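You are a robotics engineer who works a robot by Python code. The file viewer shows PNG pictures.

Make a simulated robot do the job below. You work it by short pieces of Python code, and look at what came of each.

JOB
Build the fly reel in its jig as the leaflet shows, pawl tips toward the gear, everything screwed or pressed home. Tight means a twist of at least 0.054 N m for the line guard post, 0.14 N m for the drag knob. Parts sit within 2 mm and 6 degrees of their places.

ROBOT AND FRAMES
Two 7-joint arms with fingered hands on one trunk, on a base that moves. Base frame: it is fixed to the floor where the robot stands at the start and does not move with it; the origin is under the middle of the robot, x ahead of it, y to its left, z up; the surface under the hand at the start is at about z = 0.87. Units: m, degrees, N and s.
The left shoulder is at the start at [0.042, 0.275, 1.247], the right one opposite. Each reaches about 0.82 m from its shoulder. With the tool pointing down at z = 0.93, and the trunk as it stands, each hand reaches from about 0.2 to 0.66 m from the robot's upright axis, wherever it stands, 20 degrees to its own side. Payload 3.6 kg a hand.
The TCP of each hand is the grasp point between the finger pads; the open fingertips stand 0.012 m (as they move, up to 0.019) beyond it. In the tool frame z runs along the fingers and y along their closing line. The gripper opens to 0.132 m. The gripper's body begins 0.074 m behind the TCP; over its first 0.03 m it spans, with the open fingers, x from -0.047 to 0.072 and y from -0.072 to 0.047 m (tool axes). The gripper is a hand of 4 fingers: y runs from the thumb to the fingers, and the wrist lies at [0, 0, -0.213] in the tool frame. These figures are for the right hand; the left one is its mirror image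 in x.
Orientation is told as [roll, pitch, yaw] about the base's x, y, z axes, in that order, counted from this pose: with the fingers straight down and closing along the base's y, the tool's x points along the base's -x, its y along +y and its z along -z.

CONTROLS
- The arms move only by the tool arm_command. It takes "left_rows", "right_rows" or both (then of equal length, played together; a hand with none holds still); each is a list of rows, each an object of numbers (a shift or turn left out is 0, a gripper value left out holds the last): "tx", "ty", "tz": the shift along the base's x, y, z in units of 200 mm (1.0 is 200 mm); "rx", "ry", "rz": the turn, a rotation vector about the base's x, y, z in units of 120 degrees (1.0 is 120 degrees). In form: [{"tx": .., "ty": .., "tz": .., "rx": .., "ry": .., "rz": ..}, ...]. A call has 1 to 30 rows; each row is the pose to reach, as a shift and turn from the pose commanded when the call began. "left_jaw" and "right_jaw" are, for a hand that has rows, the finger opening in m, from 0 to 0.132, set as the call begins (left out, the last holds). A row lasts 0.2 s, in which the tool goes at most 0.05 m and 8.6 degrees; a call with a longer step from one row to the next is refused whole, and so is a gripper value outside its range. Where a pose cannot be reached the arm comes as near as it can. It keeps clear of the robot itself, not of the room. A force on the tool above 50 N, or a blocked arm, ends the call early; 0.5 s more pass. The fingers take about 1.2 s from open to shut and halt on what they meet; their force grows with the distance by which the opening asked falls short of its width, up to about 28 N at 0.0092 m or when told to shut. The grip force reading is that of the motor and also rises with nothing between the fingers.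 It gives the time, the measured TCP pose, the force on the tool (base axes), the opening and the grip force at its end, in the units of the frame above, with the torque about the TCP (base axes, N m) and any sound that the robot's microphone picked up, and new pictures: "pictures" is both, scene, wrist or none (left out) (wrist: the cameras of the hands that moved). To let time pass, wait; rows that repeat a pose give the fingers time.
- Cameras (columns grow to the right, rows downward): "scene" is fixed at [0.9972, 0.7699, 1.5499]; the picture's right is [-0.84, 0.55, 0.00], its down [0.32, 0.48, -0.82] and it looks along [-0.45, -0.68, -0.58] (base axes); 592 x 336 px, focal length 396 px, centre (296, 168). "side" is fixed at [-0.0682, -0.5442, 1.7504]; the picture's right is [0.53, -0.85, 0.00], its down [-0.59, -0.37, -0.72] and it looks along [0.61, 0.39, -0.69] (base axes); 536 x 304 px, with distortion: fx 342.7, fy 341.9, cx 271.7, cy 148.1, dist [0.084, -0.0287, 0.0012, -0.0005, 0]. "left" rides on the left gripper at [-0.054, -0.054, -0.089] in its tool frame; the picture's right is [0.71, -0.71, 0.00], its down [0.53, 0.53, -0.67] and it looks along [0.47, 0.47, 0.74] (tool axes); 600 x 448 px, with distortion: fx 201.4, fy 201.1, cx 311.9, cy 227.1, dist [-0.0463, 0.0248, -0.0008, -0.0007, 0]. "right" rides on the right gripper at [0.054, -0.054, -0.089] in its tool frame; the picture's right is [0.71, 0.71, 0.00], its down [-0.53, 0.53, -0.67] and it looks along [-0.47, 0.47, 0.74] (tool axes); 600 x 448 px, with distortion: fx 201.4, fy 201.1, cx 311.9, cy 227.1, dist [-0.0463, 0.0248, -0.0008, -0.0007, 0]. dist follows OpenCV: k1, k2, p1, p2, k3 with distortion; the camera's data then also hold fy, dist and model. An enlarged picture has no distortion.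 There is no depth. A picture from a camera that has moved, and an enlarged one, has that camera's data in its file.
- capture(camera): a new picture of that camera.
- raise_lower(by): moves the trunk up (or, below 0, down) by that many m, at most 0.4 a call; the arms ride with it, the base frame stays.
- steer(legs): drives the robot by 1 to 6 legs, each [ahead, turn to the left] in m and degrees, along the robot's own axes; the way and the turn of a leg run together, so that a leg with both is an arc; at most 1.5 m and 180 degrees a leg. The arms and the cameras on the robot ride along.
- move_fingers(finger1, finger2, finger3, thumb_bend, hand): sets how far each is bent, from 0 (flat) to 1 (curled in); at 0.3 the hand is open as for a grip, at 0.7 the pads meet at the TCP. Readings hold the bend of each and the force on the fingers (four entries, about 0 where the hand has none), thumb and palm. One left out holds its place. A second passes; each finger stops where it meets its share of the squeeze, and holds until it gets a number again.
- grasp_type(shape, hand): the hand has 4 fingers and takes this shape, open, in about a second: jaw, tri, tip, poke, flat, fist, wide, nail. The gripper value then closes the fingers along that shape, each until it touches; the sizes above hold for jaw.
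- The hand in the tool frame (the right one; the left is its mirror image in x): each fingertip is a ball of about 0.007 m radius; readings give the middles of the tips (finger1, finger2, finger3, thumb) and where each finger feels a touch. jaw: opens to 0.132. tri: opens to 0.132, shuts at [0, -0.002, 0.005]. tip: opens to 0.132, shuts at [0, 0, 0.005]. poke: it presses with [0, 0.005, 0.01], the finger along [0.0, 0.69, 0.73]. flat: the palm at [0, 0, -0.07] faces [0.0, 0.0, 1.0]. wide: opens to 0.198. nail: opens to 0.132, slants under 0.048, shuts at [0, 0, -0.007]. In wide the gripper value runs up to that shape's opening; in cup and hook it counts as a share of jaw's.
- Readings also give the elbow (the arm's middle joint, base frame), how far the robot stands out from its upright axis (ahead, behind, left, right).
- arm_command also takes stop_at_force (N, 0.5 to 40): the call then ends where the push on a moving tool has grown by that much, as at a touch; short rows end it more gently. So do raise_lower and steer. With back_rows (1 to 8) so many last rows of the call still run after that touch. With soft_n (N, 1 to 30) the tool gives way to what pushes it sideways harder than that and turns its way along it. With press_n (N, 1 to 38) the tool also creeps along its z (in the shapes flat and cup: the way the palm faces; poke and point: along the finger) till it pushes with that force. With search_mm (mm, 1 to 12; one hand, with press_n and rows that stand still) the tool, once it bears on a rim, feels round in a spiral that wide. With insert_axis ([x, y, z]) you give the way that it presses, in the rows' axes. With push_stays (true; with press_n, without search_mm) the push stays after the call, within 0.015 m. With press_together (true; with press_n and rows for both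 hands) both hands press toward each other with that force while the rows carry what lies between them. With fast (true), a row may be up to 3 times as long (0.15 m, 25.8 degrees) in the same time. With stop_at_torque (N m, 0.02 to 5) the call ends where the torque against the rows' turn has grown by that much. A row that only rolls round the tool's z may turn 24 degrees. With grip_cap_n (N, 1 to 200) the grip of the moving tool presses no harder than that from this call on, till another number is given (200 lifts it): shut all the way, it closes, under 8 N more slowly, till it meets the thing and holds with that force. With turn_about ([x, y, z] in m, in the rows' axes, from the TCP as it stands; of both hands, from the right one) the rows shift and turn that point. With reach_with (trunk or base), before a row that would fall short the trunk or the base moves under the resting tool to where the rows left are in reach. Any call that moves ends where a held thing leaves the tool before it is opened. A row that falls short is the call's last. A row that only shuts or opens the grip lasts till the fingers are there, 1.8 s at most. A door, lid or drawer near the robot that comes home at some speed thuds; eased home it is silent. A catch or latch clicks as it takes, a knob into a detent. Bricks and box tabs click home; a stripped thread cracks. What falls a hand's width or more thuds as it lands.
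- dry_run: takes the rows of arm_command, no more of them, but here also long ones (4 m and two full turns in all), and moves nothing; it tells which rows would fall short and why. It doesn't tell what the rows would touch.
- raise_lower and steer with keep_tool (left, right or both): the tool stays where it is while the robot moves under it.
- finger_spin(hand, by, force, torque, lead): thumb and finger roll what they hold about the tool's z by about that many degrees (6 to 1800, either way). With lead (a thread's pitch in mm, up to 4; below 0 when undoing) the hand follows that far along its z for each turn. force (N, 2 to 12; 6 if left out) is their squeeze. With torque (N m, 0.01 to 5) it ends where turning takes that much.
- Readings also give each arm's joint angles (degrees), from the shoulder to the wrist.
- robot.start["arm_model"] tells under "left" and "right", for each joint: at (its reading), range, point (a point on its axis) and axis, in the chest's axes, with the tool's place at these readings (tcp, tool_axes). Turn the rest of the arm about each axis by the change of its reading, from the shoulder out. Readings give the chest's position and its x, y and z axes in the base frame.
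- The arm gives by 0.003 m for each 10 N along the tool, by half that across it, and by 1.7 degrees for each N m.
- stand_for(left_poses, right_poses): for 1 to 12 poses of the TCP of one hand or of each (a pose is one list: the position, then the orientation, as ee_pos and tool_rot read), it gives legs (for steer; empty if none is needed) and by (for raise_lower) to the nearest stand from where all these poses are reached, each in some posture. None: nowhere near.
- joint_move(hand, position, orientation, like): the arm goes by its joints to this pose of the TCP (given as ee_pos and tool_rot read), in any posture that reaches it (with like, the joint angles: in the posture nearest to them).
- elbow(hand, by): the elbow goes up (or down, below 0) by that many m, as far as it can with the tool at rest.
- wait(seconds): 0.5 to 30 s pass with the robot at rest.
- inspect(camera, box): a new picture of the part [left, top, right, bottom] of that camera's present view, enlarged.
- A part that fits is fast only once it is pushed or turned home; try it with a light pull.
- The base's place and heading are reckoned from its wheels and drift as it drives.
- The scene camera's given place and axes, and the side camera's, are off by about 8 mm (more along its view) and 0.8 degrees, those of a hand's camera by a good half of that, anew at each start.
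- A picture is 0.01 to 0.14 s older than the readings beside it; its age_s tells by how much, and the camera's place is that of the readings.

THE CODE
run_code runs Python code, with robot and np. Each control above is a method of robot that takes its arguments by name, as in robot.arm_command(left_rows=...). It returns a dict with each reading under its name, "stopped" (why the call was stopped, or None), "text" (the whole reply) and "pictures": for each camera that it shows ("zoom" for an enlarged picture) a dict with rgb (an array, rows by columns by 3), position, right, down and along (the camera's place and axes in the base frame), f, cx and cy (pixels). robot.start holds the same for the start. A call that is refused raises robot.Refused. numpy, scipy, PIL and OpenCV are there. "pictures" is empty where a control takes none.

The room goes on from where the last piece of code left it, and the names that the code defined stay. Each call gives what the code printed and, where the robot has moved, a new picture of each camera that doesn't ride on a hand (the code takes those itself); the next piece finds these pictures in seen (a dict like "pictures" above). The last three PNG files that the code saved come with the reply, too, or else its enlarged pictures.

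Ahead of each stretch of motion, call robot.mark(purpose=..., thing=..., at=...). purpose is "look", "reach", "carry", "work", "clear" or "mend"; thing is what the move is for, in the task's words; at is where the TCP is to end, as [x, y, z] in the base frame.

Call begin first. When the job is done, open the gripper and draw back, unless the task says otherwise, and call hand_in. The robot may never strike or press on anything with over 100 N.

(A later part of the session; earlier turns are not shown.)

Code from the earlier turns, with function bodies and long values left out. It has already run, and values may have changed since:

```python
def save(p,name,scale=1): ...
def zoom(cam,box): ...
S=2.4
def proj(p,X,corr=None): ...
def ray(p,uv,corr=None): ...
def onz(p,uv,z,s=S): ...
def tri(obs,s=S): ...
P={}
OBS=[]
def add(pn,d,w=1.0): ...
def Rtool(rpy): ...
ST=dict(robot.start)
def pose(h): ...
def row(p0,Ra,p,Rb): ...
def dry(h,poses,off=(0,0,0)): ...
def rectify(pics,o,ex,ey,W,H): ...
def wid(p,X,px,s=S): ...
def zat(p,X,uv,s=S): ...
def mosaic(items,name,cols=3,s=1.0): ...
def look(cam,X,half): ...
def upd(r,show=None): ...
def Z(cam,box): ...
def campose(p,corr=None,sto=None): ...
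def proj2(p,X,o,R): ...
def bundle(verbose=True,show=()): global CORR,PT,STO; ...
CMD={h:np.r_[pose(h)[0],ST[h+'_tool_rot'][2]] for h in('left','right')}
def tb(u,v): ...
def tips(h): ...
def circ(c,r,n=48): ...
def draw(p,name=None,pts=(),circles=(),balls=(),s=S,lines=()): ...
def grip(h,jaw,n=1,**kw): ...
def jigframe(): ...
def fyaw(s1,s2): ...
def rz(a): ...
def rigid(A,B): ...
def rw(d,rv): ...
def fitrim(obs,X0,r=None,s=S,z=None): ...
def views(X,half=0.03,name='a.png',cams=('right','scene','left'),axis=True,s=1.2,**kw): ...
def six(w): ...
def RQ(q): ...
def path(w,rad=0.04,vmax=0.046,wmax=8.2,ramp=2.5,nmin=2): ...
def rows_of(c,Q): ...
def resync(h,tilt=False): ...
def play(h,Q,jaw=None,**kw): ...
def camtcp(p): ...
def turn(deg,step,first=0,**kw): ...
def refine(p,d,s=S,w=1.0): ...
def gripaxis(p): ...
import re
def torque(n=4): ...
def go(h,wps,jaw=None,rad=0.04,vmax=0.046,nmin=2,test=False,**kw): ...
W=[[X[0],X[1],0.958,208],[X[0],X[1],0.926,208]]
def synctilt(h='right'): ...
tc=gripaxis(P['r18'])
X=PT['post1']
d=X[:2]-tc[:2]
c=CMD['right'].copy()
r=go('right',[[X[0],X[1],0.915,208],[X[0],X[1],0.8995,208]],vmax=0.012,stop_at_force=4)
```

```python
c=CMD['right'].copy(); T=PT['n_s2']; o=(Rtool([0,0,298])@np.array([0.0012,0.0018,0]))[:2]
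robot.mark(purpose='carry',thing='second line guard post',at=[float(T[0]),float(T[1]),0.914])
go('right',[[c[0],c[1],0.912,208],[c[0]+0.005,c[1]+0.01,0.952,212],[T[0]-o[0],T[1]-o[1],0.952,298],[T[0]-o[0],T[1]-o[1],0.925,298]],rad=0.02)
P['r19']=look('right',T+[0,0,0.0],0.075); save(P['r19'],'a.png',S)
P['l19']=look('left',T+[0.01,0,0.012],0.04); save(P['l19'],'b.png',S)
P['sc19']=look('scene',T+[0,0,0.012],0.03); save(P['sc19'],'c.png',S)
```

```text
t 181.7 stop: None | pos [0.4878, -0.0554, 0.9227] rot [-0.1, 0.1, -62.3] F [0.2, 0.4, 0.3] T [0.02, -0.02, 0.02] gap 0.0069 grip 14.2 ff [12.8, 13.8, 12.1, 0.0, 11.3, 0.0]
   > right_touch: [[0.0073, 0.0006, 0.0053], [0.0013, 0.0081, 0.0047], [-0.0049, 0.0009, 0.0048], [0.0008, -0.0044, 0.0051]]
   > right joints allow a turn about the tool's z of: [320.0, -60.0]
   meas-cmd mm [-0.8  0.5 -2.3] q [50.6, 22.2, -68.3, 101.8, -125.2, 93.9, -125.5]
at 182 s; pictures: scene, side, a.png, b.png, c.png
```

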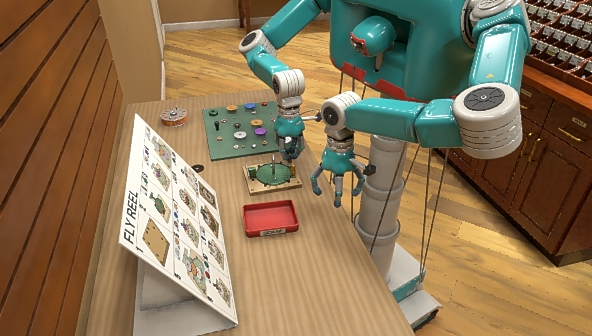

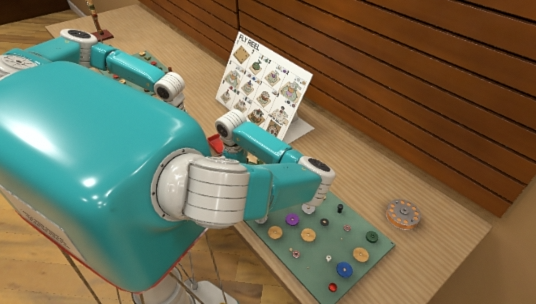

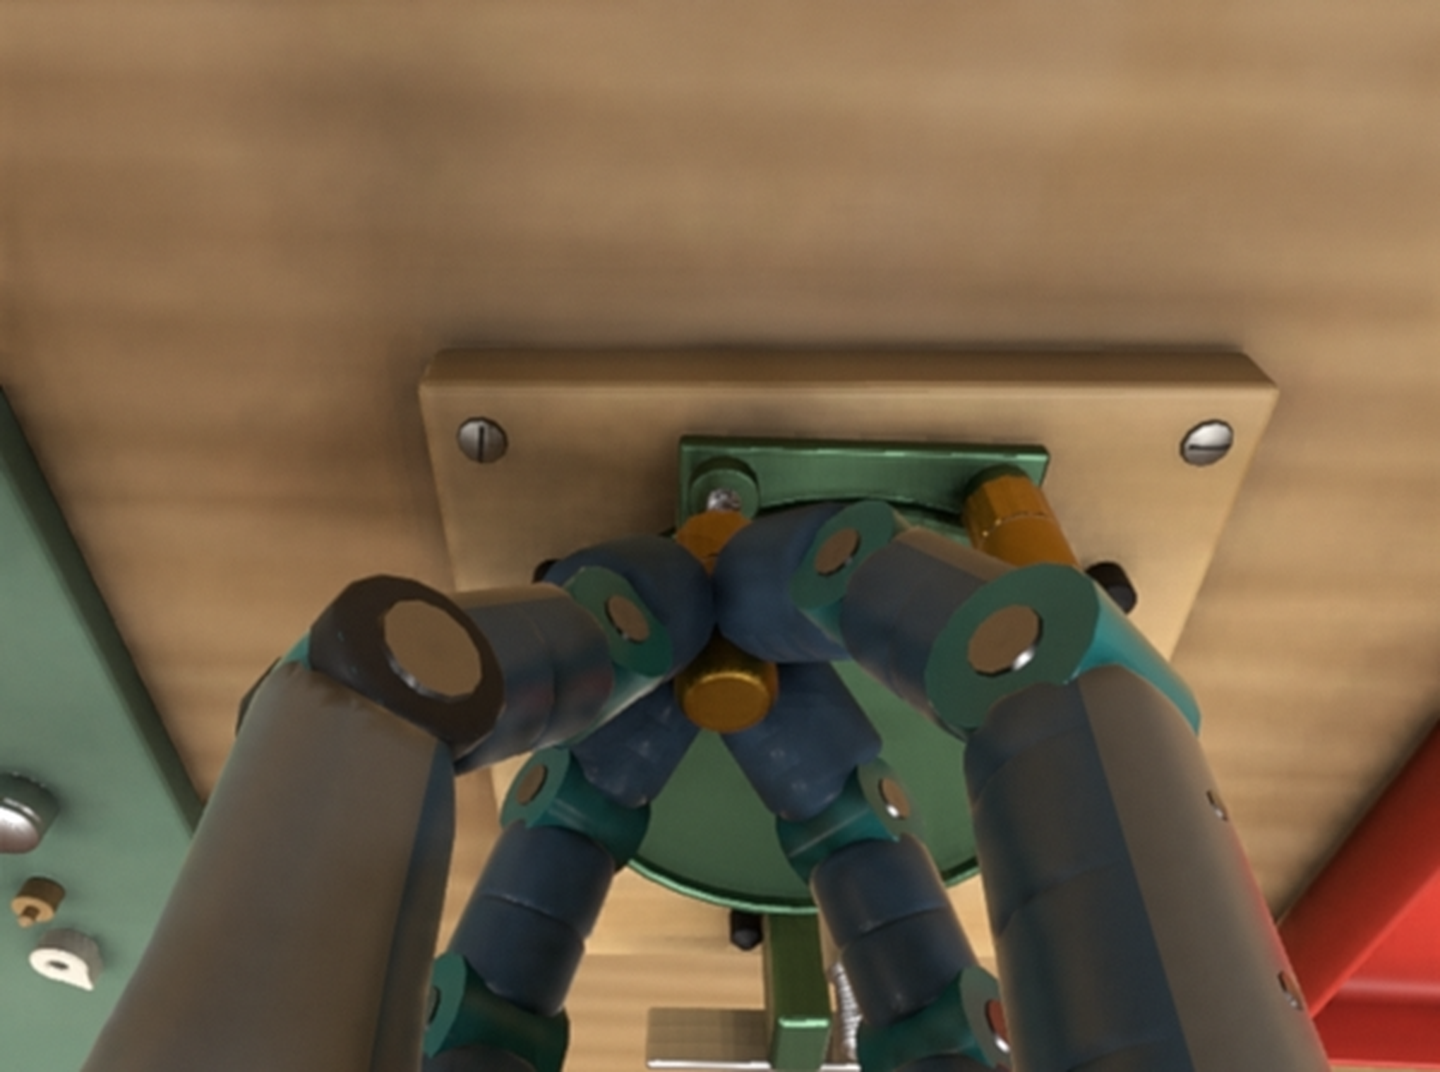

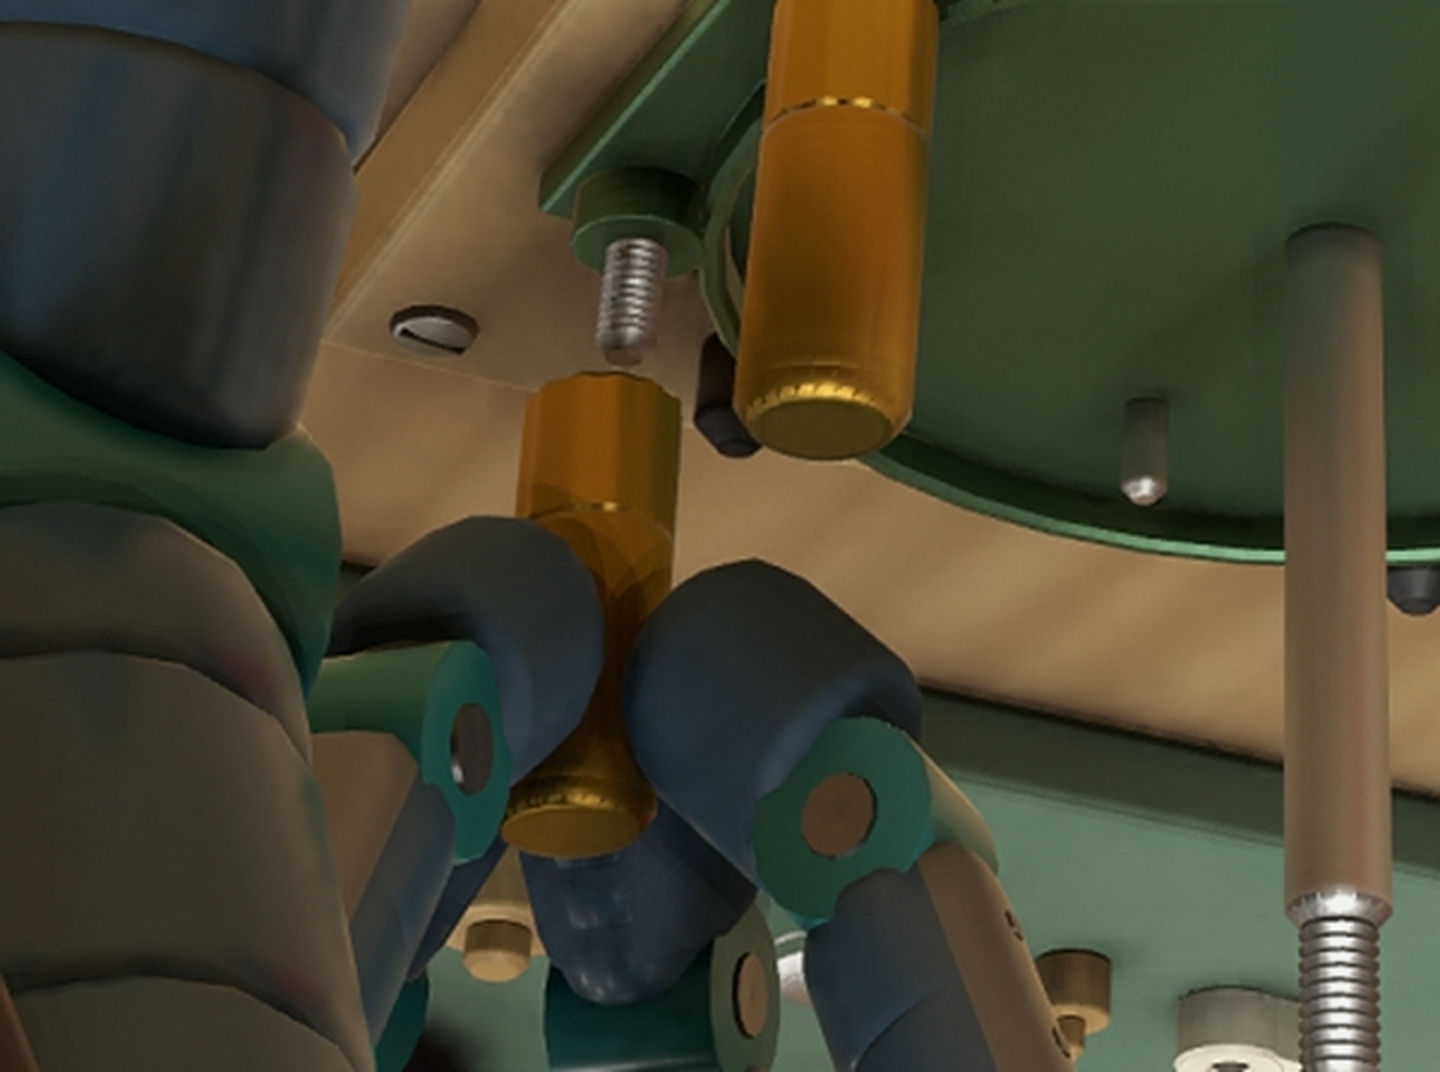

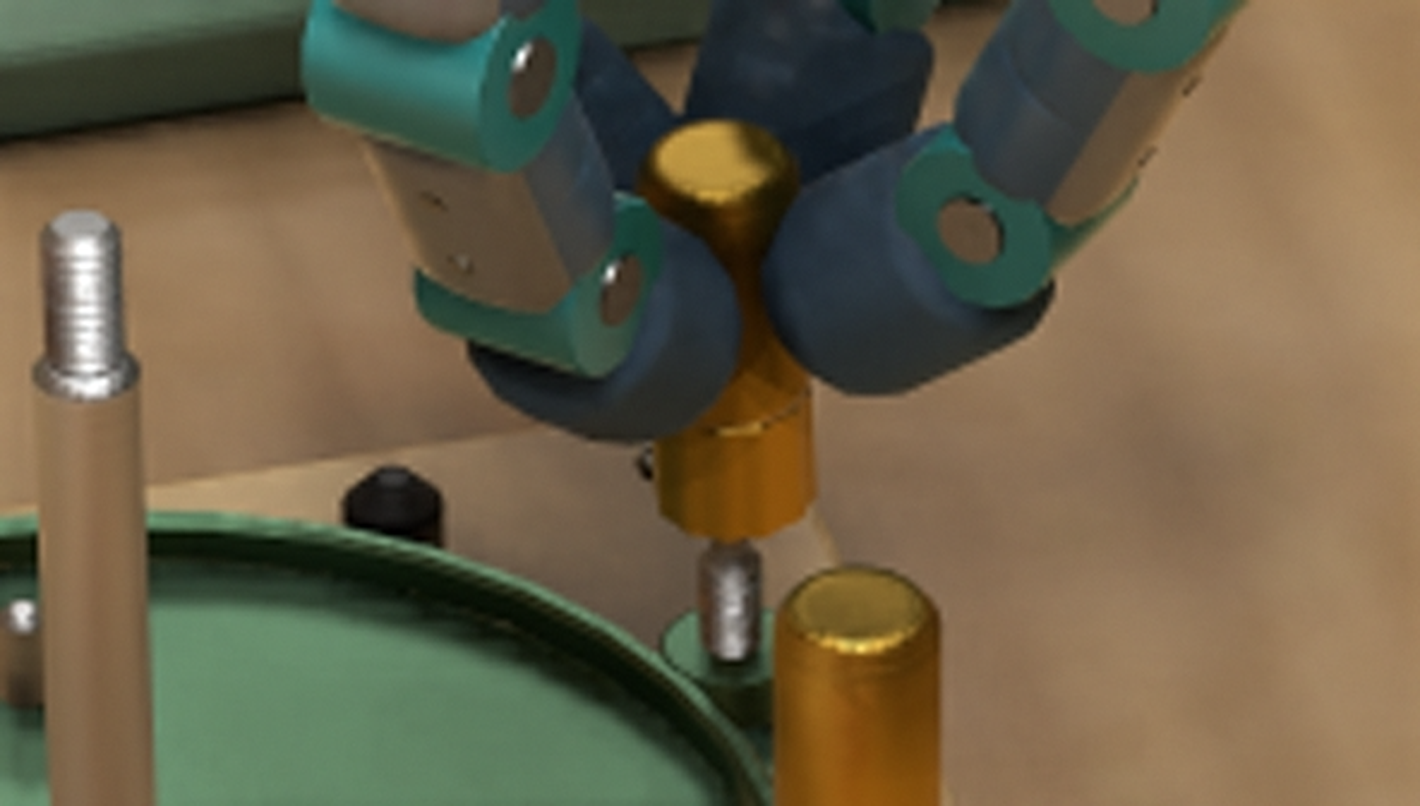

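```python
refine(P['r19'],dict(J1=(482,440),J2=(1207,443),pawl2=(57,965)))
refine(P['l19'],dict(J1=(434,330),n_pw2=(1144,495)),w=0.5)
top=tri([(P['r19'],(726,703)),(P['l19'],(572,832)),(P['sc19'],(716,161))])
b,e=fitrim([(P['l19'],[(527,396),(560,378),(607,371),(650,380),(681,402)]),(P['sc19'],[(659,503),(690,533),(740,541),(790,527),(817,494)]),(P['r19'],[(676,535),(690,517),(715,511),(745,516)])],top-[0,0,0.03],0.006)
boss=tri([(P['l19'],(637,243)),(P['r19'],(722,495)),(P['sc19'],(731,650))])
print(top,b,e,boss,(top-b[:3])*1000,onz(P['l19'],(625,355),0.8912),gripaxis(P['r19']))
mosaic([draw(P[n],None,pts=[top],circles=[(b[:3],0.006),(boss,0.0053)],lines=[(boss,boss+[0,0,.045])],s=1.2) for n in('r19','sc19','l19')],'a.png',3)
```

```text
refine [0.1  0.65 0.28] [ 0.03 -0.    0.  ] res {'J1': 0.3, 'J2': 0.5, 'pawl2': 0.3}
   refine [-0.37  0.14  0.39] [-0.02  0.   -0.02] res {'J1': 2.1, 'n_pw2': 1.2}
[ 0.4903 -0.0527  0.926 ] [ 0.4887 -0.0527  0.8952  0.006 ] 0.6359021853777971 [ 0.4894 -0.0523  0.8816] [ 1.5151 -0.0218 30.7968] [ 0.49   -0.0523  0.8912] [ 0.4884 -0.0548  0.9225]
at 182 s; pictures: none, as the robot has not moved
```

```python
c=CMD['right'].copy()
Q=[c+[0.0009,0.0004,-0.001,0,0,0],c+[0.0009,0.0004,-0.004,0,0,0],c+[0.0008,0.0004,-0.007,0,0,0],c+[0.0001,0.0004,-0.009,0,0,0],c+[-0.0003,0.0004,-0.010,0,0,0]]
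r=play('right',np.array(Q),stop_at_force=4)
robot.mark(purpose='work',thing='second line guard post',at=[0.4896,-0.0523,0.912])
if not r['stopped']: r=upd(robot.arm_command(right_rows=[{'tx':0.0}]*3,press_n=3),'right')
P['r20']=look('right',T+[0,0,0.0],0.075); P['l20']=look('left',T+[0.01,0,0.012],0.04); P['sc20']=look('scene',T+[0,0,0.012],0.03)
mosaic([draw(P[n],None,lines=[(boss,boss+[0,0,.045])],s=1.2) for n in('r20','sc20','l20')],'a.png',3)
```

```text
t 183.2 stop: None | pos [0.4893, -0.0555, 0.9132] rot [-0.1, 0.1, -62.4] F [1.1, 0.2, 0.0] T [0.0, 0.0, 0.01] gap 0.0072 grip 14.0 ff [13.7, 15.7, 12.6, 0.1, 11.7, 0.0]
   > right_touch: [[0.0068, 0.0011, 0.0057], [0.0002, 0.0079, 0.0053], [-0.0047, 0.0013, 0.0048], [0.0009, -0.0041, 0.0047]]
   > right joints allow a turn about the tool's z of: [330.0, -60.0]
   meas-cmd mm [ 1.  -0.  -1.8] q [50.1, 22.1, -69.1, 101.0, -126.0, 92.8, -125.8]
t 184.3 stop: None | pos [0.4885, -0.0545, 0.9113] rot [0.0, 0.1, -62.4] F [1.9, 0.3, 4.2] T [0.03, -0.04, 0.01] gap 0.0076 grip 14.0 ff [14.3, 16.4, 13.3, 0.0, 11.3, 0.1]
   > left_mean force: [0.22, 0.21, -0.1]
   > right_mean force: [0.91, 0.04, 1.52]
   > right_touch: [[0.0072, 0.001, 0.0045], [-0.0001, 0.0074, 0.0055], [-0.0056, 0.0008, 0.0047], [0.0014, -0.0047, 0.0052]]
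   > right joints allow a turn about the tool's z of: [330.0, -60.0]
at 184 s; pictures: scene, side
```

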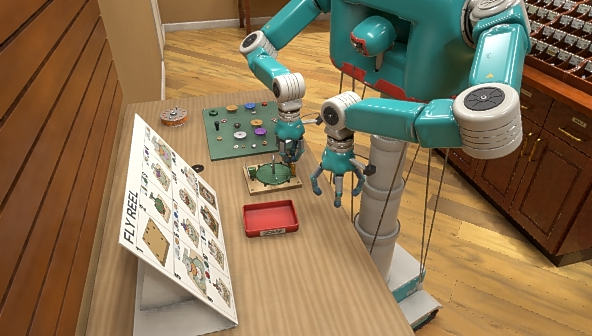

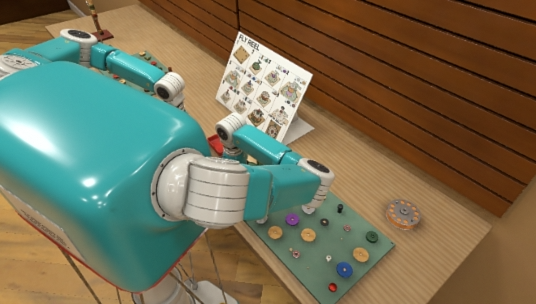

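```python
mosaic([draw(P[n],None,lines=[(boss,boss+[0,0,.045])],s=1.4) for n in('r20','l20','sc20')],'a.png',2)
```

```text
at 184 s; pictures: a.png
```

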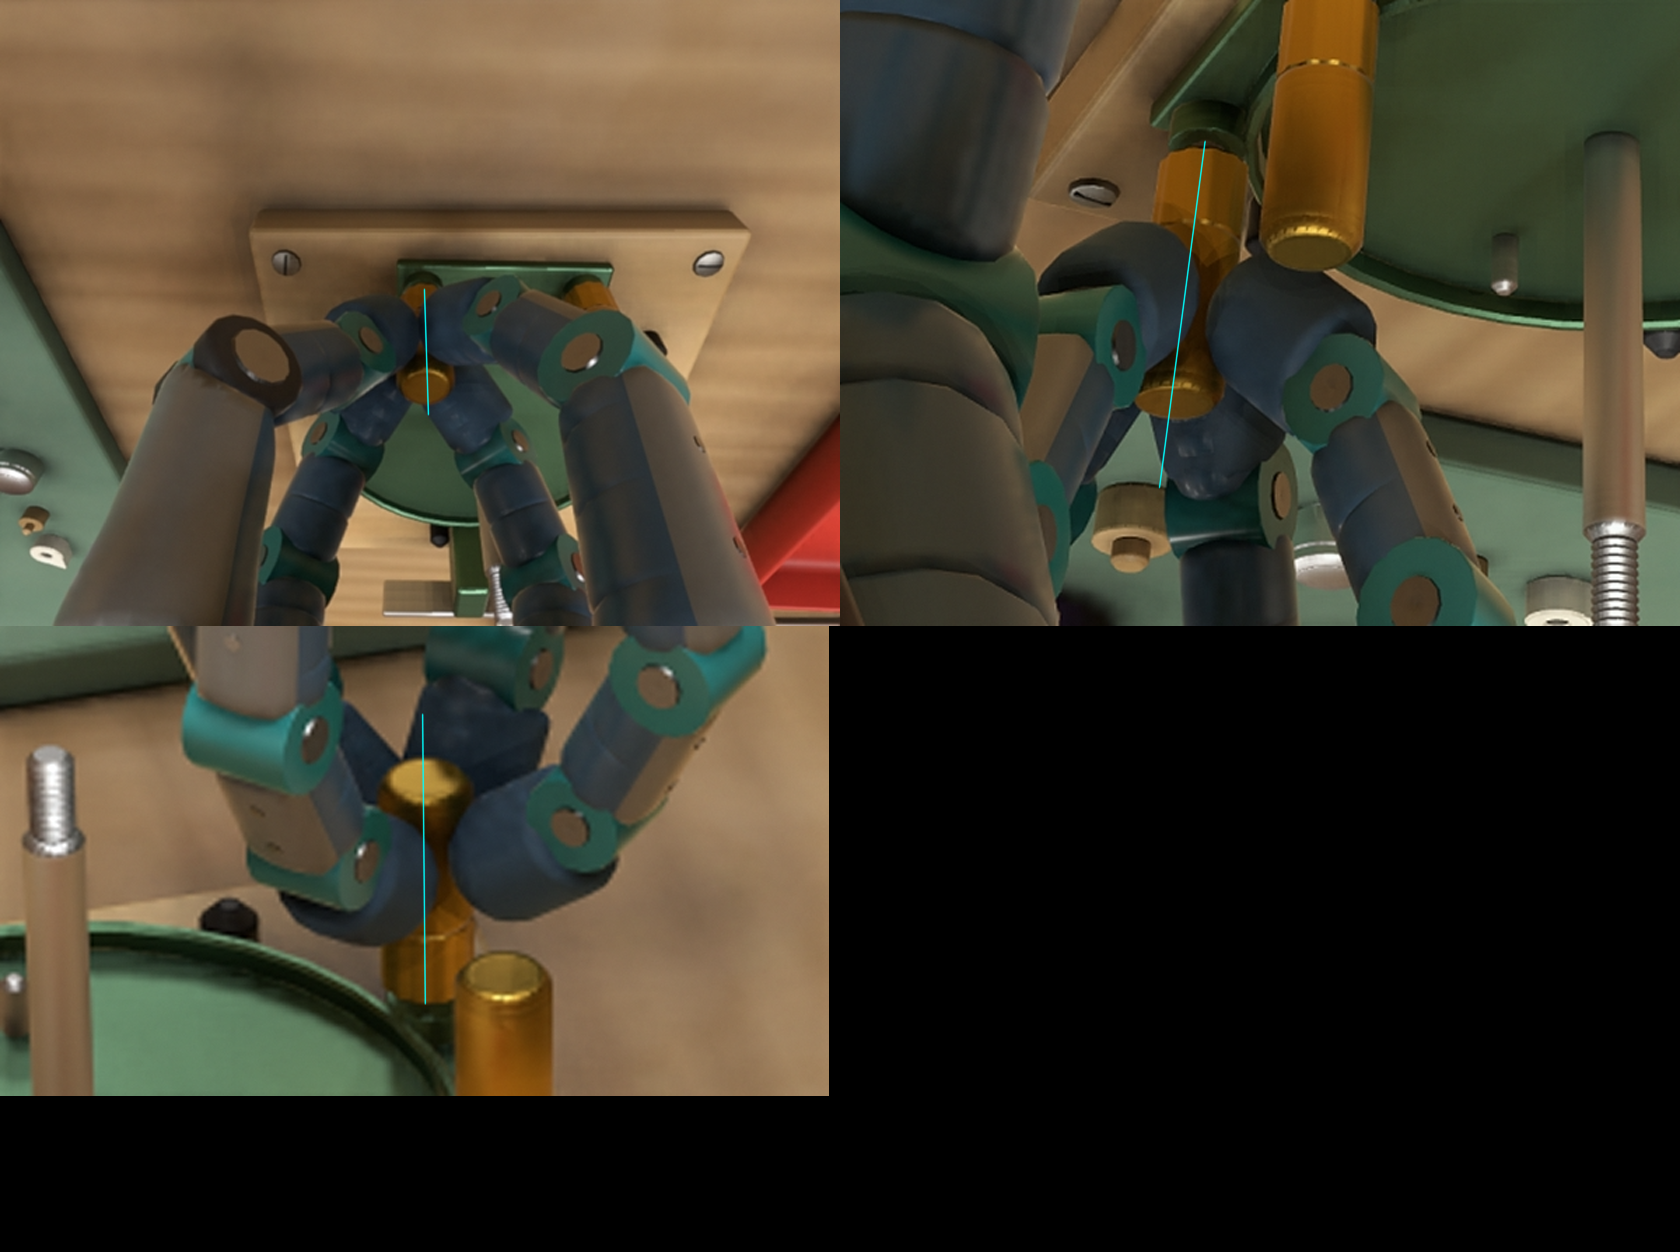

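```python
r=turn(-181,8.3,press_n=3,stop_at_torque=0.08,turn_about=[0.001,0.0017,0])
assert not r['stopped']
grip('right',0.018,grip_cap_n=200)
CMD['right'][:3]=pose('right')[0]
P['r21']=look('right',T+[0,0,0.0],0.075); P['l21']=look('left',T+[0.01,0,0.012],0.04); P['sc21']=look('scene',T+[0,0,0.012],0.03)
save(P['r21'],'a.png',S)
mosaic([draw(P[n],None,lines=[(boss,boss+[0,0,.045])],s=1.4) for n in('l21','sc21')],'b.png',2)
```

```text
t 189.2 stop: None | pos [0.489, -0.0532, 0.9124] rot [0.3, 0.1, 116.6] F [-1.1, 0.0, 2.9] T [0.0, -0.01, 0.06] gap 0.0071 grip 14.1 ff [14.2, 16.0, 11.6, 0.0, 11.0, 0.1]
   > right_touch: [[0.0068, 0.0013, 0.0037], [0.0, 0.0082, 0.0035], [-0.0051, 0.0, 0.0054], [0.0012, -0.0037, 0.0049]]
   > right joints allow a turn about the tool's z of: [150.0, -240.0]
   yaw 117.0 q7 27.4
t 190.3 stop: None | pos [0.4901, -0.0522, 0.9112] rot [0.3, 0.1, 116.8] F [0.0, 0.6, -0.4] T [0.0, -0.01, 0.03] gap 0.0169 grip 0.1 ff [0.0, 0.0, 0.0, 0.0, 0.1, 0.0]
   > left_mean force: [0.25, 0.05, 0.14]
   > right_mean force: [-0.18, 0.16, 1.56]
   > right joints allow a turn about the tool's z of: [150.0, -240.0]
   tips mm [[15.9, 0.4, 4.6], [-0.6, 16.1, 4.9], [-14.4, 0.2, 4.7], [-0.7, -14.5, 4.6]]
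at 190 s; pictures: scene, side, a.png, b.png
```

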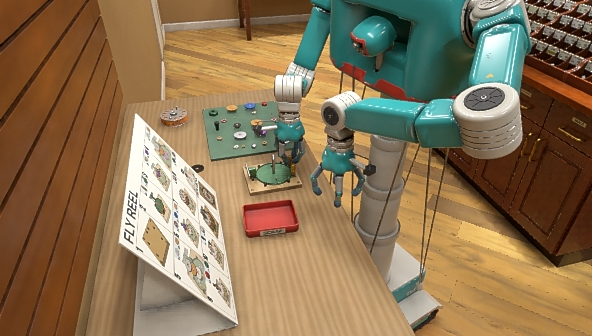

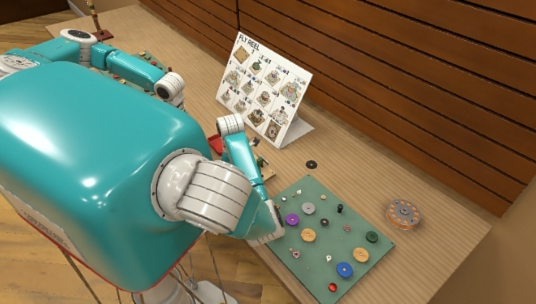

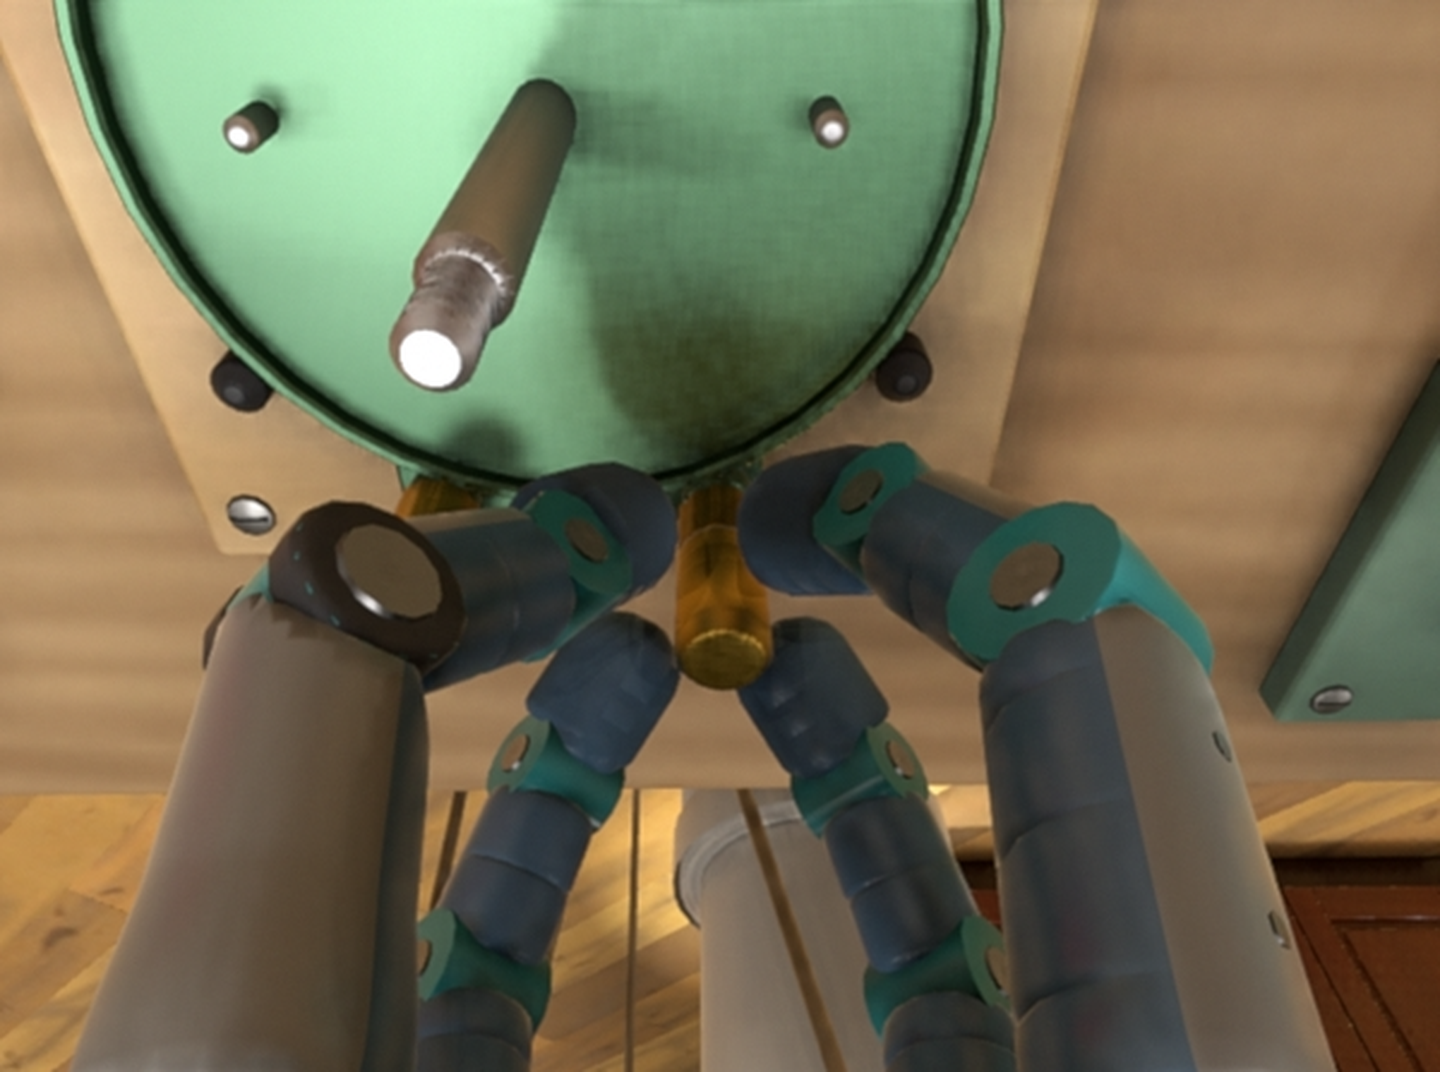

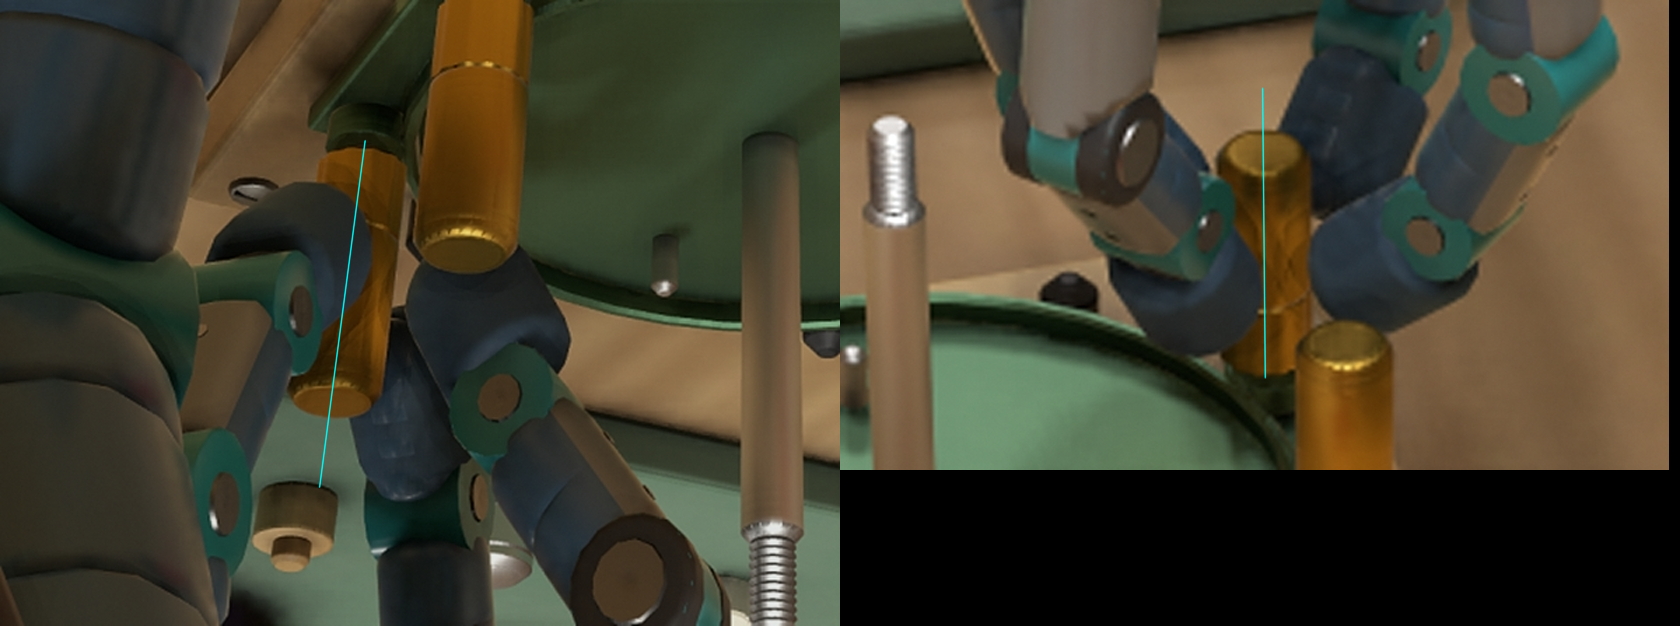

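```python
def prof(total,step):
    n=2
    while True:
        k=np.arange(n)+0.5; v=np.minimum(1,np.minimum(k/1.5,(n-k)/1.5))
        if v.sum()*step>=abs(total): return np.cumsum(v)/v.sum()*total
        n+=1
def swing(deg,step=23):
    r=upd(robot.arm_command(right_rows=[{'rz':float(v/120)} for v in prof(deg,step)]),'right'); CMD['right'][3]+=deg; return r
def stroke(deg,step,**kw):
    h='right'; y0=CMD[h][3]
    r=upd(robot.arm_command(right_rows=[{'rz':float(v/120)} for v in prof(deg,step)],**kw),h)
    if r['stopped']:
        m=re.search(r'row (\d+)',r['stopped']); ex=y0+prof(deg,step)[int(m.group(1))-1]; y=ST[h+'_tool_rot'][2]; CMD[h][3]=y+360*round((ex-y)/360)
    else: CMD[h][3]=y0+deg
    print('   yaw',CMD[h][3],'q7',ST['right_joint angles'][6]); return r
refine(P['r21'],dict(J2=(251,514),mA=(1331,699),p2=(232,391),p1=(907,381)))
tc=gripaxis(P['r21']); print(tc,tri([(P['r21'],np.array((724,658))/S),(P['l21'],np.array((331,402))/1.4),(P['sc21'],np.array((424,150))/1.4)],1))
d=np.r_[np.array([0.4893,-0.0529])-tc[:2],0.003]; print(d)
upd(robot.arm_command(right_rows=[rw(d,[0,0,0])]),'right')
swing(180)
grip('right',0.0,grip_cap_n=14)
r=stroke(-270,16,press_n=4,stop_at_torque=0.07)
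P['l22']=look('left',T+[0.01,0,0.012],0.04); P['sc22']=look('scene',T+[0,0,0.012],0.03)
mosaic([draw(P[n],None,lines=[(boss,boss+[0,0,.045])],s=1.4) for n in('l22','sc22')],'b.png',2)
```

```text
refine [-0.24 -0.23 -0.  ] [-0.    0.01  0.06] res {'J2': 0.7, 'mA': 1.3, 'p2': 1.3, 'p1': 1.5}
[ 0.4898 -0.0526  0.9112] [ 0.4888 -0.0541  0.9157]
[-0.0005 -0.0003  0.003 ]
t 190.9 stop: None | pos [0.4898, -0.0513, 0.915] rot [0.2, 0.2, 116.8] F [-0.4, 0.3, -0.4] T [0.02, -0.03, 0.0] gap 0.0179 grip 0.0 ff [0.0, 0.1, 0.0, 0.1, 0.0, 0.0]
   > right joints allow a turn about the tool's z of: [150.0, -240.0]
t 193.4 stop: None | pos [0.4893, -0.0529, 0.9151] rot [0.1, 0.3, -62.9] F [-0.4, 0.2, 1.0] T [0.0, 0.03, 0.01] gap 0.0179 grip 0.1 ff [0.1, 0.0, 0.0, 0.0, 0.0, 0.1]
   > right joints allow a turn about the tool's z of: [330.0, -60.0]
t 194.3 stop: None | pos [0.4896, -0.0529, 0.9133] rot [0.1, 0.5, -63.2] F [0.3, -0.8, 0.6] T [0.0, 0.0, 0.0] gap 0.0097 grip 9.8 ff [4.3, 4.1, 5.1, 0.0, 4.9, 0.1]
   > left_mean force: [0.14, 0.14, -0.01]
   > right_mean force: [-0.06, 0.22, 0.24]
   > right_touch: [[0.0055, -0.0005, 0.0058], [-0.0002, 0.0046, 0.0053], [-0.007, 0.0, 0.0045], [0.0, -0.0071, 0.0049]]
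   > right joints allow a turn about the tool's z of: [330.0, -60.0]
   tips mm [[10.6, -0.3, 5.2], [0.2, 9.7, 5.0], [-10.9, -0.5, 5.1], [-0.1, -12.0, 4.7]]
t 198.6 stop: None | pos [0.489, -0.0527, 0.9122] rot [0.1, 0.4, 26.6] F [-0.4, 1.4, 4.3] T [0.02, 0.05, -0.02] gap 0.0091 grip 13.6 ff [11.5, 13.4, 14.2, 0.0, 14.8, 0.1]
   > right_touch: [[0.0058, -0.0002, 0.0054], [0.0003, 0.0066, 0.0054], [-0.0063, 0.0007, 0.0052], [0.0, -0.0073, 0.0037]]
   > right joints allow a turn about the tool's z of: [60.0, -330.0]
   yaw 27.0 q7 121.9
at 199 s; pictures: scene, side, b.png
```

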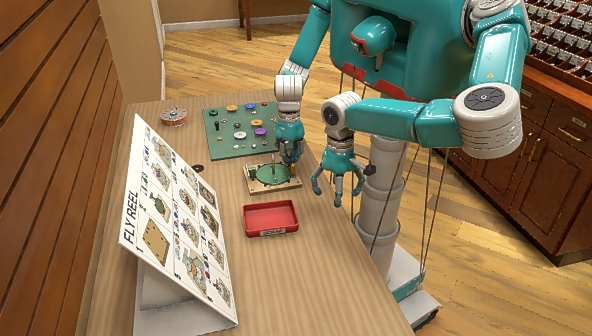

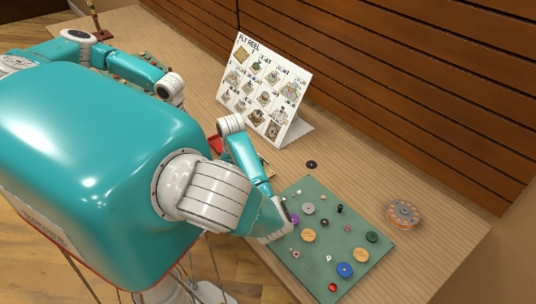

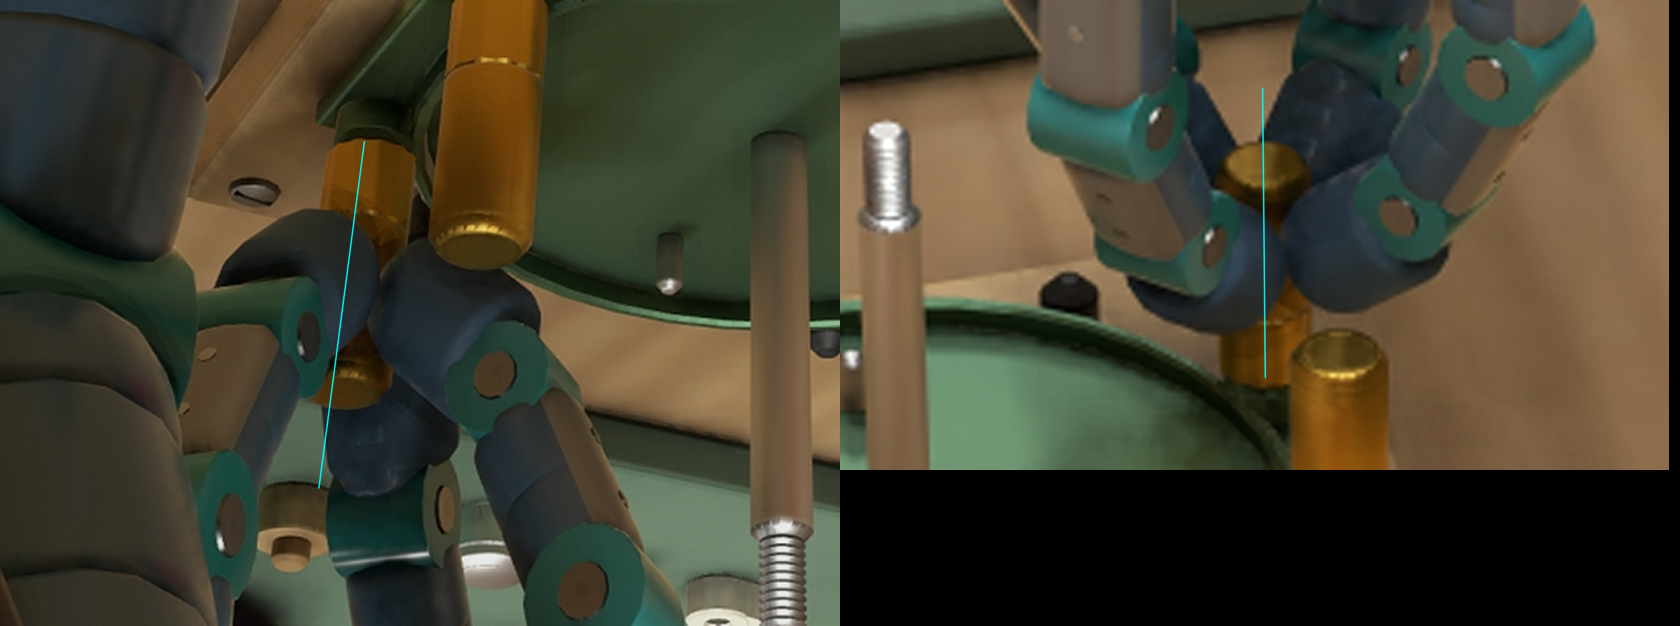

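```python
def regrip_stroke(open_,cap,deg,step,press,tq,dz=0.0012,back=None):
    grip('right',open_,grip_cap_n=200)
    b=297-CMD['right'][3] if back is None else back
    if dz: upd(robot.arm_command(right_rows=[rw([0,0,dz],[0,0,0])]))
    swing(b)
    grip('right',0.0,grip_cap_n=cap)
    return stroke(deg,step,press_n=press,stop_at_torque=tq)
for i in range(2):
    r=regrip_stroke(0.018,14,-270,16 if i==0 else 11,4,0.07,dz=0.001)
    if r['stopped']: break
P['l22']=look('left',T+[0.01,0,0.012],0.04); P['sc22']=look('scene',T+[0,0,0.012],0.03)
mosaic([draw(P[n],None,lines=[(boss,boss+[0,0,.045])],s=1.4) for n in('l22','sc22')],'b.png',2)
```

```text
t 200.7 stop: None | pos [0.4906, -0.052, 0.911] rot [0.1, 0.5, 26.6] F [-0.1, -0.3, 0.3] T [0.01, -0.03, -0.03] gap 0.0179 grip 0.1 ff [0.0, 0.0, 0.0, 0.1, 0.0, 0.0]
   > left_mean force: [0.13, -0.21, 0.28]
   > right_mean force: [-0.55, -0.04, 0.94]
   > right joints allow a turn about the tool's z of: [60.0, -330.0]
   tips mm [[15.2, -0.1, 5.0], [0.1, 15.6, 4.9], [-14.9, -0.2, 4.4], [-1.1, -15.0, 4.9]]
t 204.9 stop: None | pos [0.4899, -0.0524, 0.9109] rot [0.2, 0.0, -63.1] F [-0.6, 0.0, -0.1] T [-0.01, 0.04, 0.0] gap 0.0185 grip 0.1 ff [0.0, 0.0, 0.1, 0.1, 0.1, 0.1]
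   > right joints allow a turn about the tool's z of: [330.0, -60.0]
t 206.7 stop: None | pos [0.4896, -0.0527, 0.9113] rot [0.0, 0.1, -63.1] F [1.0, -0.9, 0.1] T [-0.01, 0.0, -0.02] gap 0.0085 grip 14.0 ff [12.3, 12.8, 12.8, 0.1, 11.9, 0.0]
   > left_mean force: [-0.12, -0.06, 0.05]
   > right_mean force: [0.07, -0.45, 0.3]
   > right_touch: [[0.0064, 0.0008, 0.0054], [0.0003, 0.0056, 0.0045], [-0.0059, 0.0003, 0.0046], [-0.0006, -0.0054, 0.0051]]
   > right joints allow a turn about the tool's z of: [330.0, -60.0]
   tips mm [[9.8, -0.1, 5.1], [-0.4, 10.1, 5.3], [-9.3, 0.2, 4.6], [0.5, -9.5, 4.6]]
t 211.0 stop: None | pos [0.4884, -0.0531, 0.9091] rot [-0.1, 0.2, 26.4] F [0.7, 0.7, 2.2] T [0.02, 0.01, 0.04] gap 0.008 grip 14.1 ff [12.8, 13.9, 13.8, 0.1, 12.6, 0.1]
   > right_touch: [[0.0058, -0.0012, 0.0049], [0.0005, 0.0056, 0.0046], [-0.0062, -0.0003, 0.0056], [0.0, -0.0067, 0.0047]]
   > right joints allow a turn about the tool's z of: [60.0, -330.0]
   yaw 27.0 q7 136.5
t 212.1 stop: None | pos [0.4902, -0.0532, 0.9055] rot [0.0, 0.4, 26.8] F [1.0, 0.7, -0.5] T [-0.02, 0.03, 0.0] gap 0.0181 grip 0.0 ff [0.1, 0.1, 0.0, 0.0, 0.0, 0.1]
   > left_mean force: [-0.18, -0.08, -0.27]
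   > right_mean force: [0.25, -0.11, 1.98]
   > right joints allow a turn about the tool's z of: [60.0, -330.0]
   tips mm [[14.8, 0.2, 4.7], [0.1, 15.4, 5.0], [-14.5, 0.5, 4.1], [-0.3, -14.9, 4.5]]
t 215.9 stop: None | pos [0.4893, -0.0526, 0.9064] rot [0.1, 0.2, -63.0] F [-0.3, -0.1, -0.5] T [-0.01, -0.01, -0.01] gap 0.0181 grip 0.1 ff [0.0, 0.0, 0.0, 0.0, 0.0, 0.1]
   > right joints allow a turn about the tool's z of: [330.0, -60.0]
t 217.0 stop: None | pos [0.4896, -0.0526, 0.9062] rot [0.1, 0.4, -63.3] F [0.6, -0.3, 0.3] T [-0.02, -0.02, 0.0] gap 0.0086 grip 13.9 ff [13.1, 13.1, 13.5, 0.0, 11.8, 0.0]
   > left_mean force: [-0.3, 0.21, -0.08]
   > right_mean force: [0.22, -0.23, 0.25]
   > right_touch: [[0.0062, -0.0002, 0.005], [-0.0005, 0.0063, 0.0042], [-0.0059, 0.0001, 0.0048], [-0.0002, -0.0061, 0.004]]
   > right joints allow a turn about the tool's z of: [330.0, -60.0]
   tips mm [[10.0, -0.3, 4.7], [-0.7, 10.5, 5.5], [-10.4, 0.0, 5.1], [-0.8, -10.1, 4.0]]
t 222.7 stop: None | pos [0.4893, -0.0528, 0.9048] rot [-0.1, 0.1, 26.9] F [0.9, 0.4, 4.5] T [0.0, 0.02, 0.0] gap 0.0092 grip 13.9 ff [13.8, 13.7, 14.5, 0.0, 13.0, 0.0]
   > right_touch: [[0.0058, -0.0003, 0.0045], [-0.0003, 0.0061, 0.0055], [-0.0061, 0.0006, 0.004], [0.0002, -0.0062, 0.0035]]
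   > right joints allow a turn about the tool's z of: [60.0, -330.0]
   yaw 27.0 q7 138.2
at 223 s; pictures: scene, side, b.png
```

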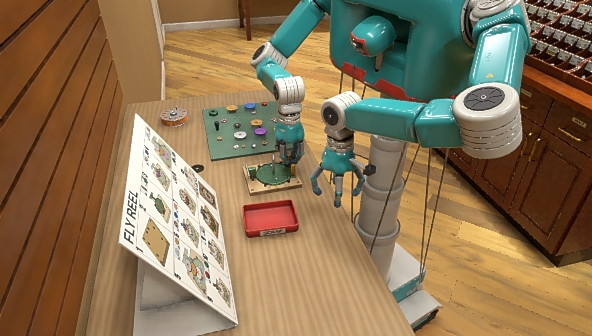

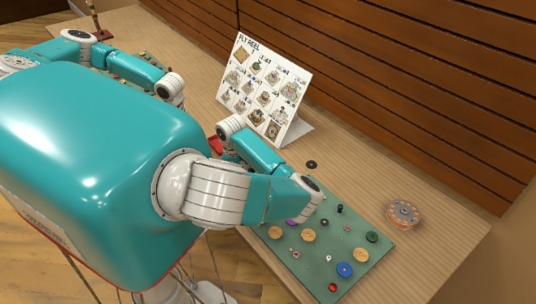

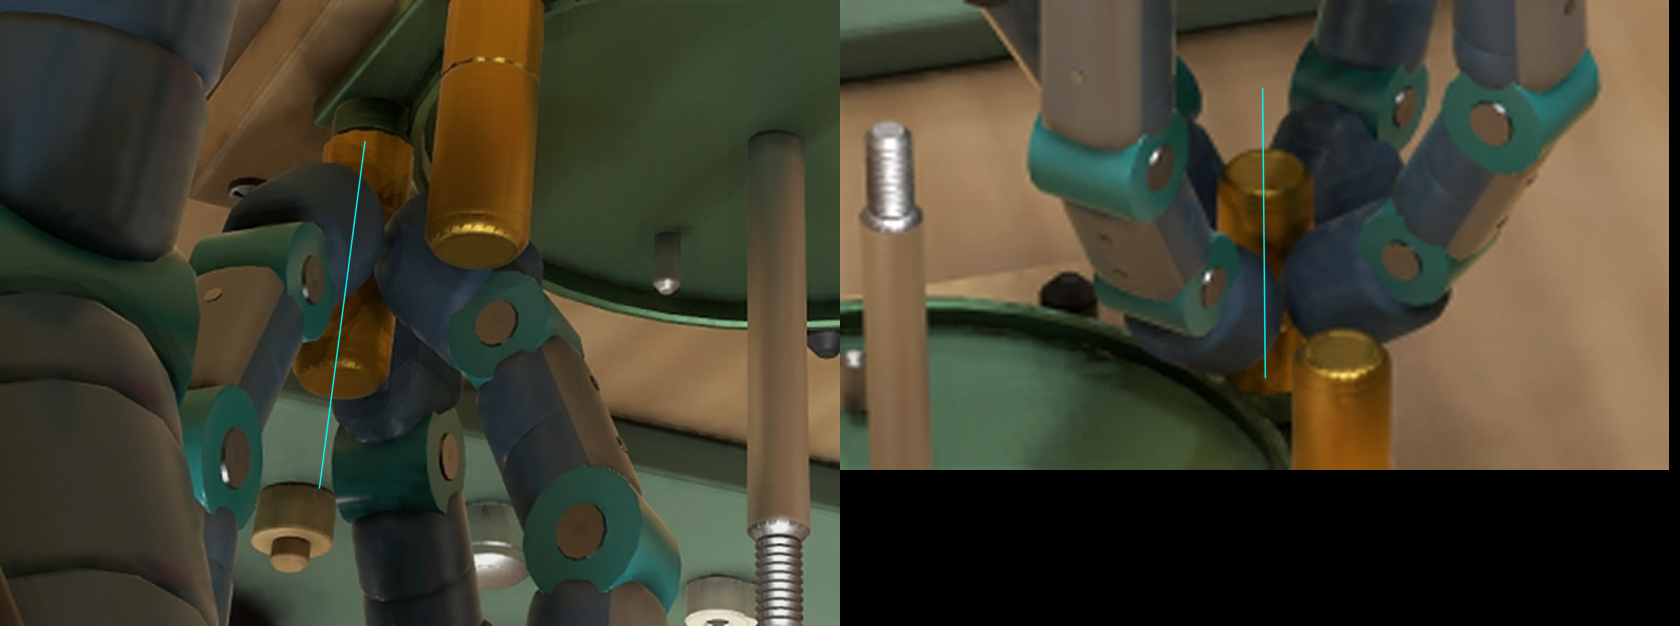

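```python
print(len(prof(270,9.6)))
r=regrip_stroke(0.018,14,-270,9.6,4,0.06,dz=0.007)
if r['stopped']: torque(3)
P['l22']=look('left',T+[0.01,0,0.012],0.04); P['sc22']=look('scene',T+[0,0,0.012],0.03)
mosaic([draw(P[n],None,lines=[(boss,boss+[0,0,.045])],s=1.4) for n in('l22','sc22')],'b.png',2)
```

```text
30
t 224.0 stop: None | pos [0.4886, -0.0527, 0.9033] rot [-0.2, 0.4, 26.9] F [-0.7, -0.2, 0.5] T [0.02, 0.02, 0.01] gap 0.0172 grip 0.1 ff [0.0, 0.0, 0.0, 0.0, 0.0, 0.1]
   > left_mean force: [0.17, 0.01, 0.05]
   > right_mean force: [0.47, 0.03, 1.49]
   > right joints allow a turn about the tool's z of: [60.0, -330.0]
   tips mm [[14.8, 0.4, 4.4], [0.1, 14.6, 5.0], [-14.8, 0.8, 4.6], [0.1, -14.5, 5.3]]
t 227.8 stop: None | pos [0.4895, -0.0539, 0.911] rot [0.2, 0.5, -62.8] F [0.4, -0.2, -0.6] T [0.0, 0.0, -0.01] gap 0.0179 grip 0.0 ff [0.0, 0.1, 0.0, 0.1, 0.1, 0.1]
   > right joints allow a turn about the tool's z of: [330.0, -60.0]
t 229.1 stop: None | pos [0.4899, -0.0536, 0.9106] rot [0.1, 0.5, -63.1] F [1.1, 0.0, -0.1] T [0.02, -0.06, 0.02] gap 0.0082 grip 10.7 ff [8.9, 9.9, 8.4, 0.1, 8.8, 0.1]
   > left_mean force: [0.04, -0.22, 0.22]
   > right_mean force: [0.34, 0.11, 0.35]
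   > right_touch: [[0.0063, 0.0002, 0.0063], [0.0001, 0.0066, 0.0054], [-0.0058, 0.0005, 0.0056], [0.0001, -0.0061, 0.0047]]
   > right joints allow a turn about the tool's z of: [330.0, -60.0]
   tips mm [[10.3, -0.1, 5.3], [0.6, 11.3, 6.1], [-9.7, -0.6, 4.8], [0.1, -10.0, 4.8]]
t 231.9 stop: stopped in row 12 (right hand): the torque grew by the amount asked; the commanded pose is now the measured one | pos [0.4878, -0.0527, 0.9095] rot [-0.2, 0.3, -152.8] F [-0.8, -0.7, 2.2] T [-0.04, -0.01, -0.07] gap 0.009 grip 13.9 ff [13.3, 14.5, 12.7, 0.0, 13.4, 0.1]
   > right_touch: [[0.0057, -0.0006, 0.0052], [-0.0007, 0.0058, 0.0051], [-0.006, -0.0002, 0.0041], [0.0004, -0.0067, 0.0036]]
   > right joints allow a turn about the tool's z of: [240.0, -150.0]
   > stopped in row 12 (right hand): the torque grew by the amount asked; the commanded pose is now the measured one
   yaw 207.2 q7 -24.9
   Tz [-0.1, -0.09, -0.05] mean [-0.0233 -0.0067 -0.08  ] F [-0.75   -0.7667  2.55  ]
at 233 s; pictures: scene, side, b.png
```

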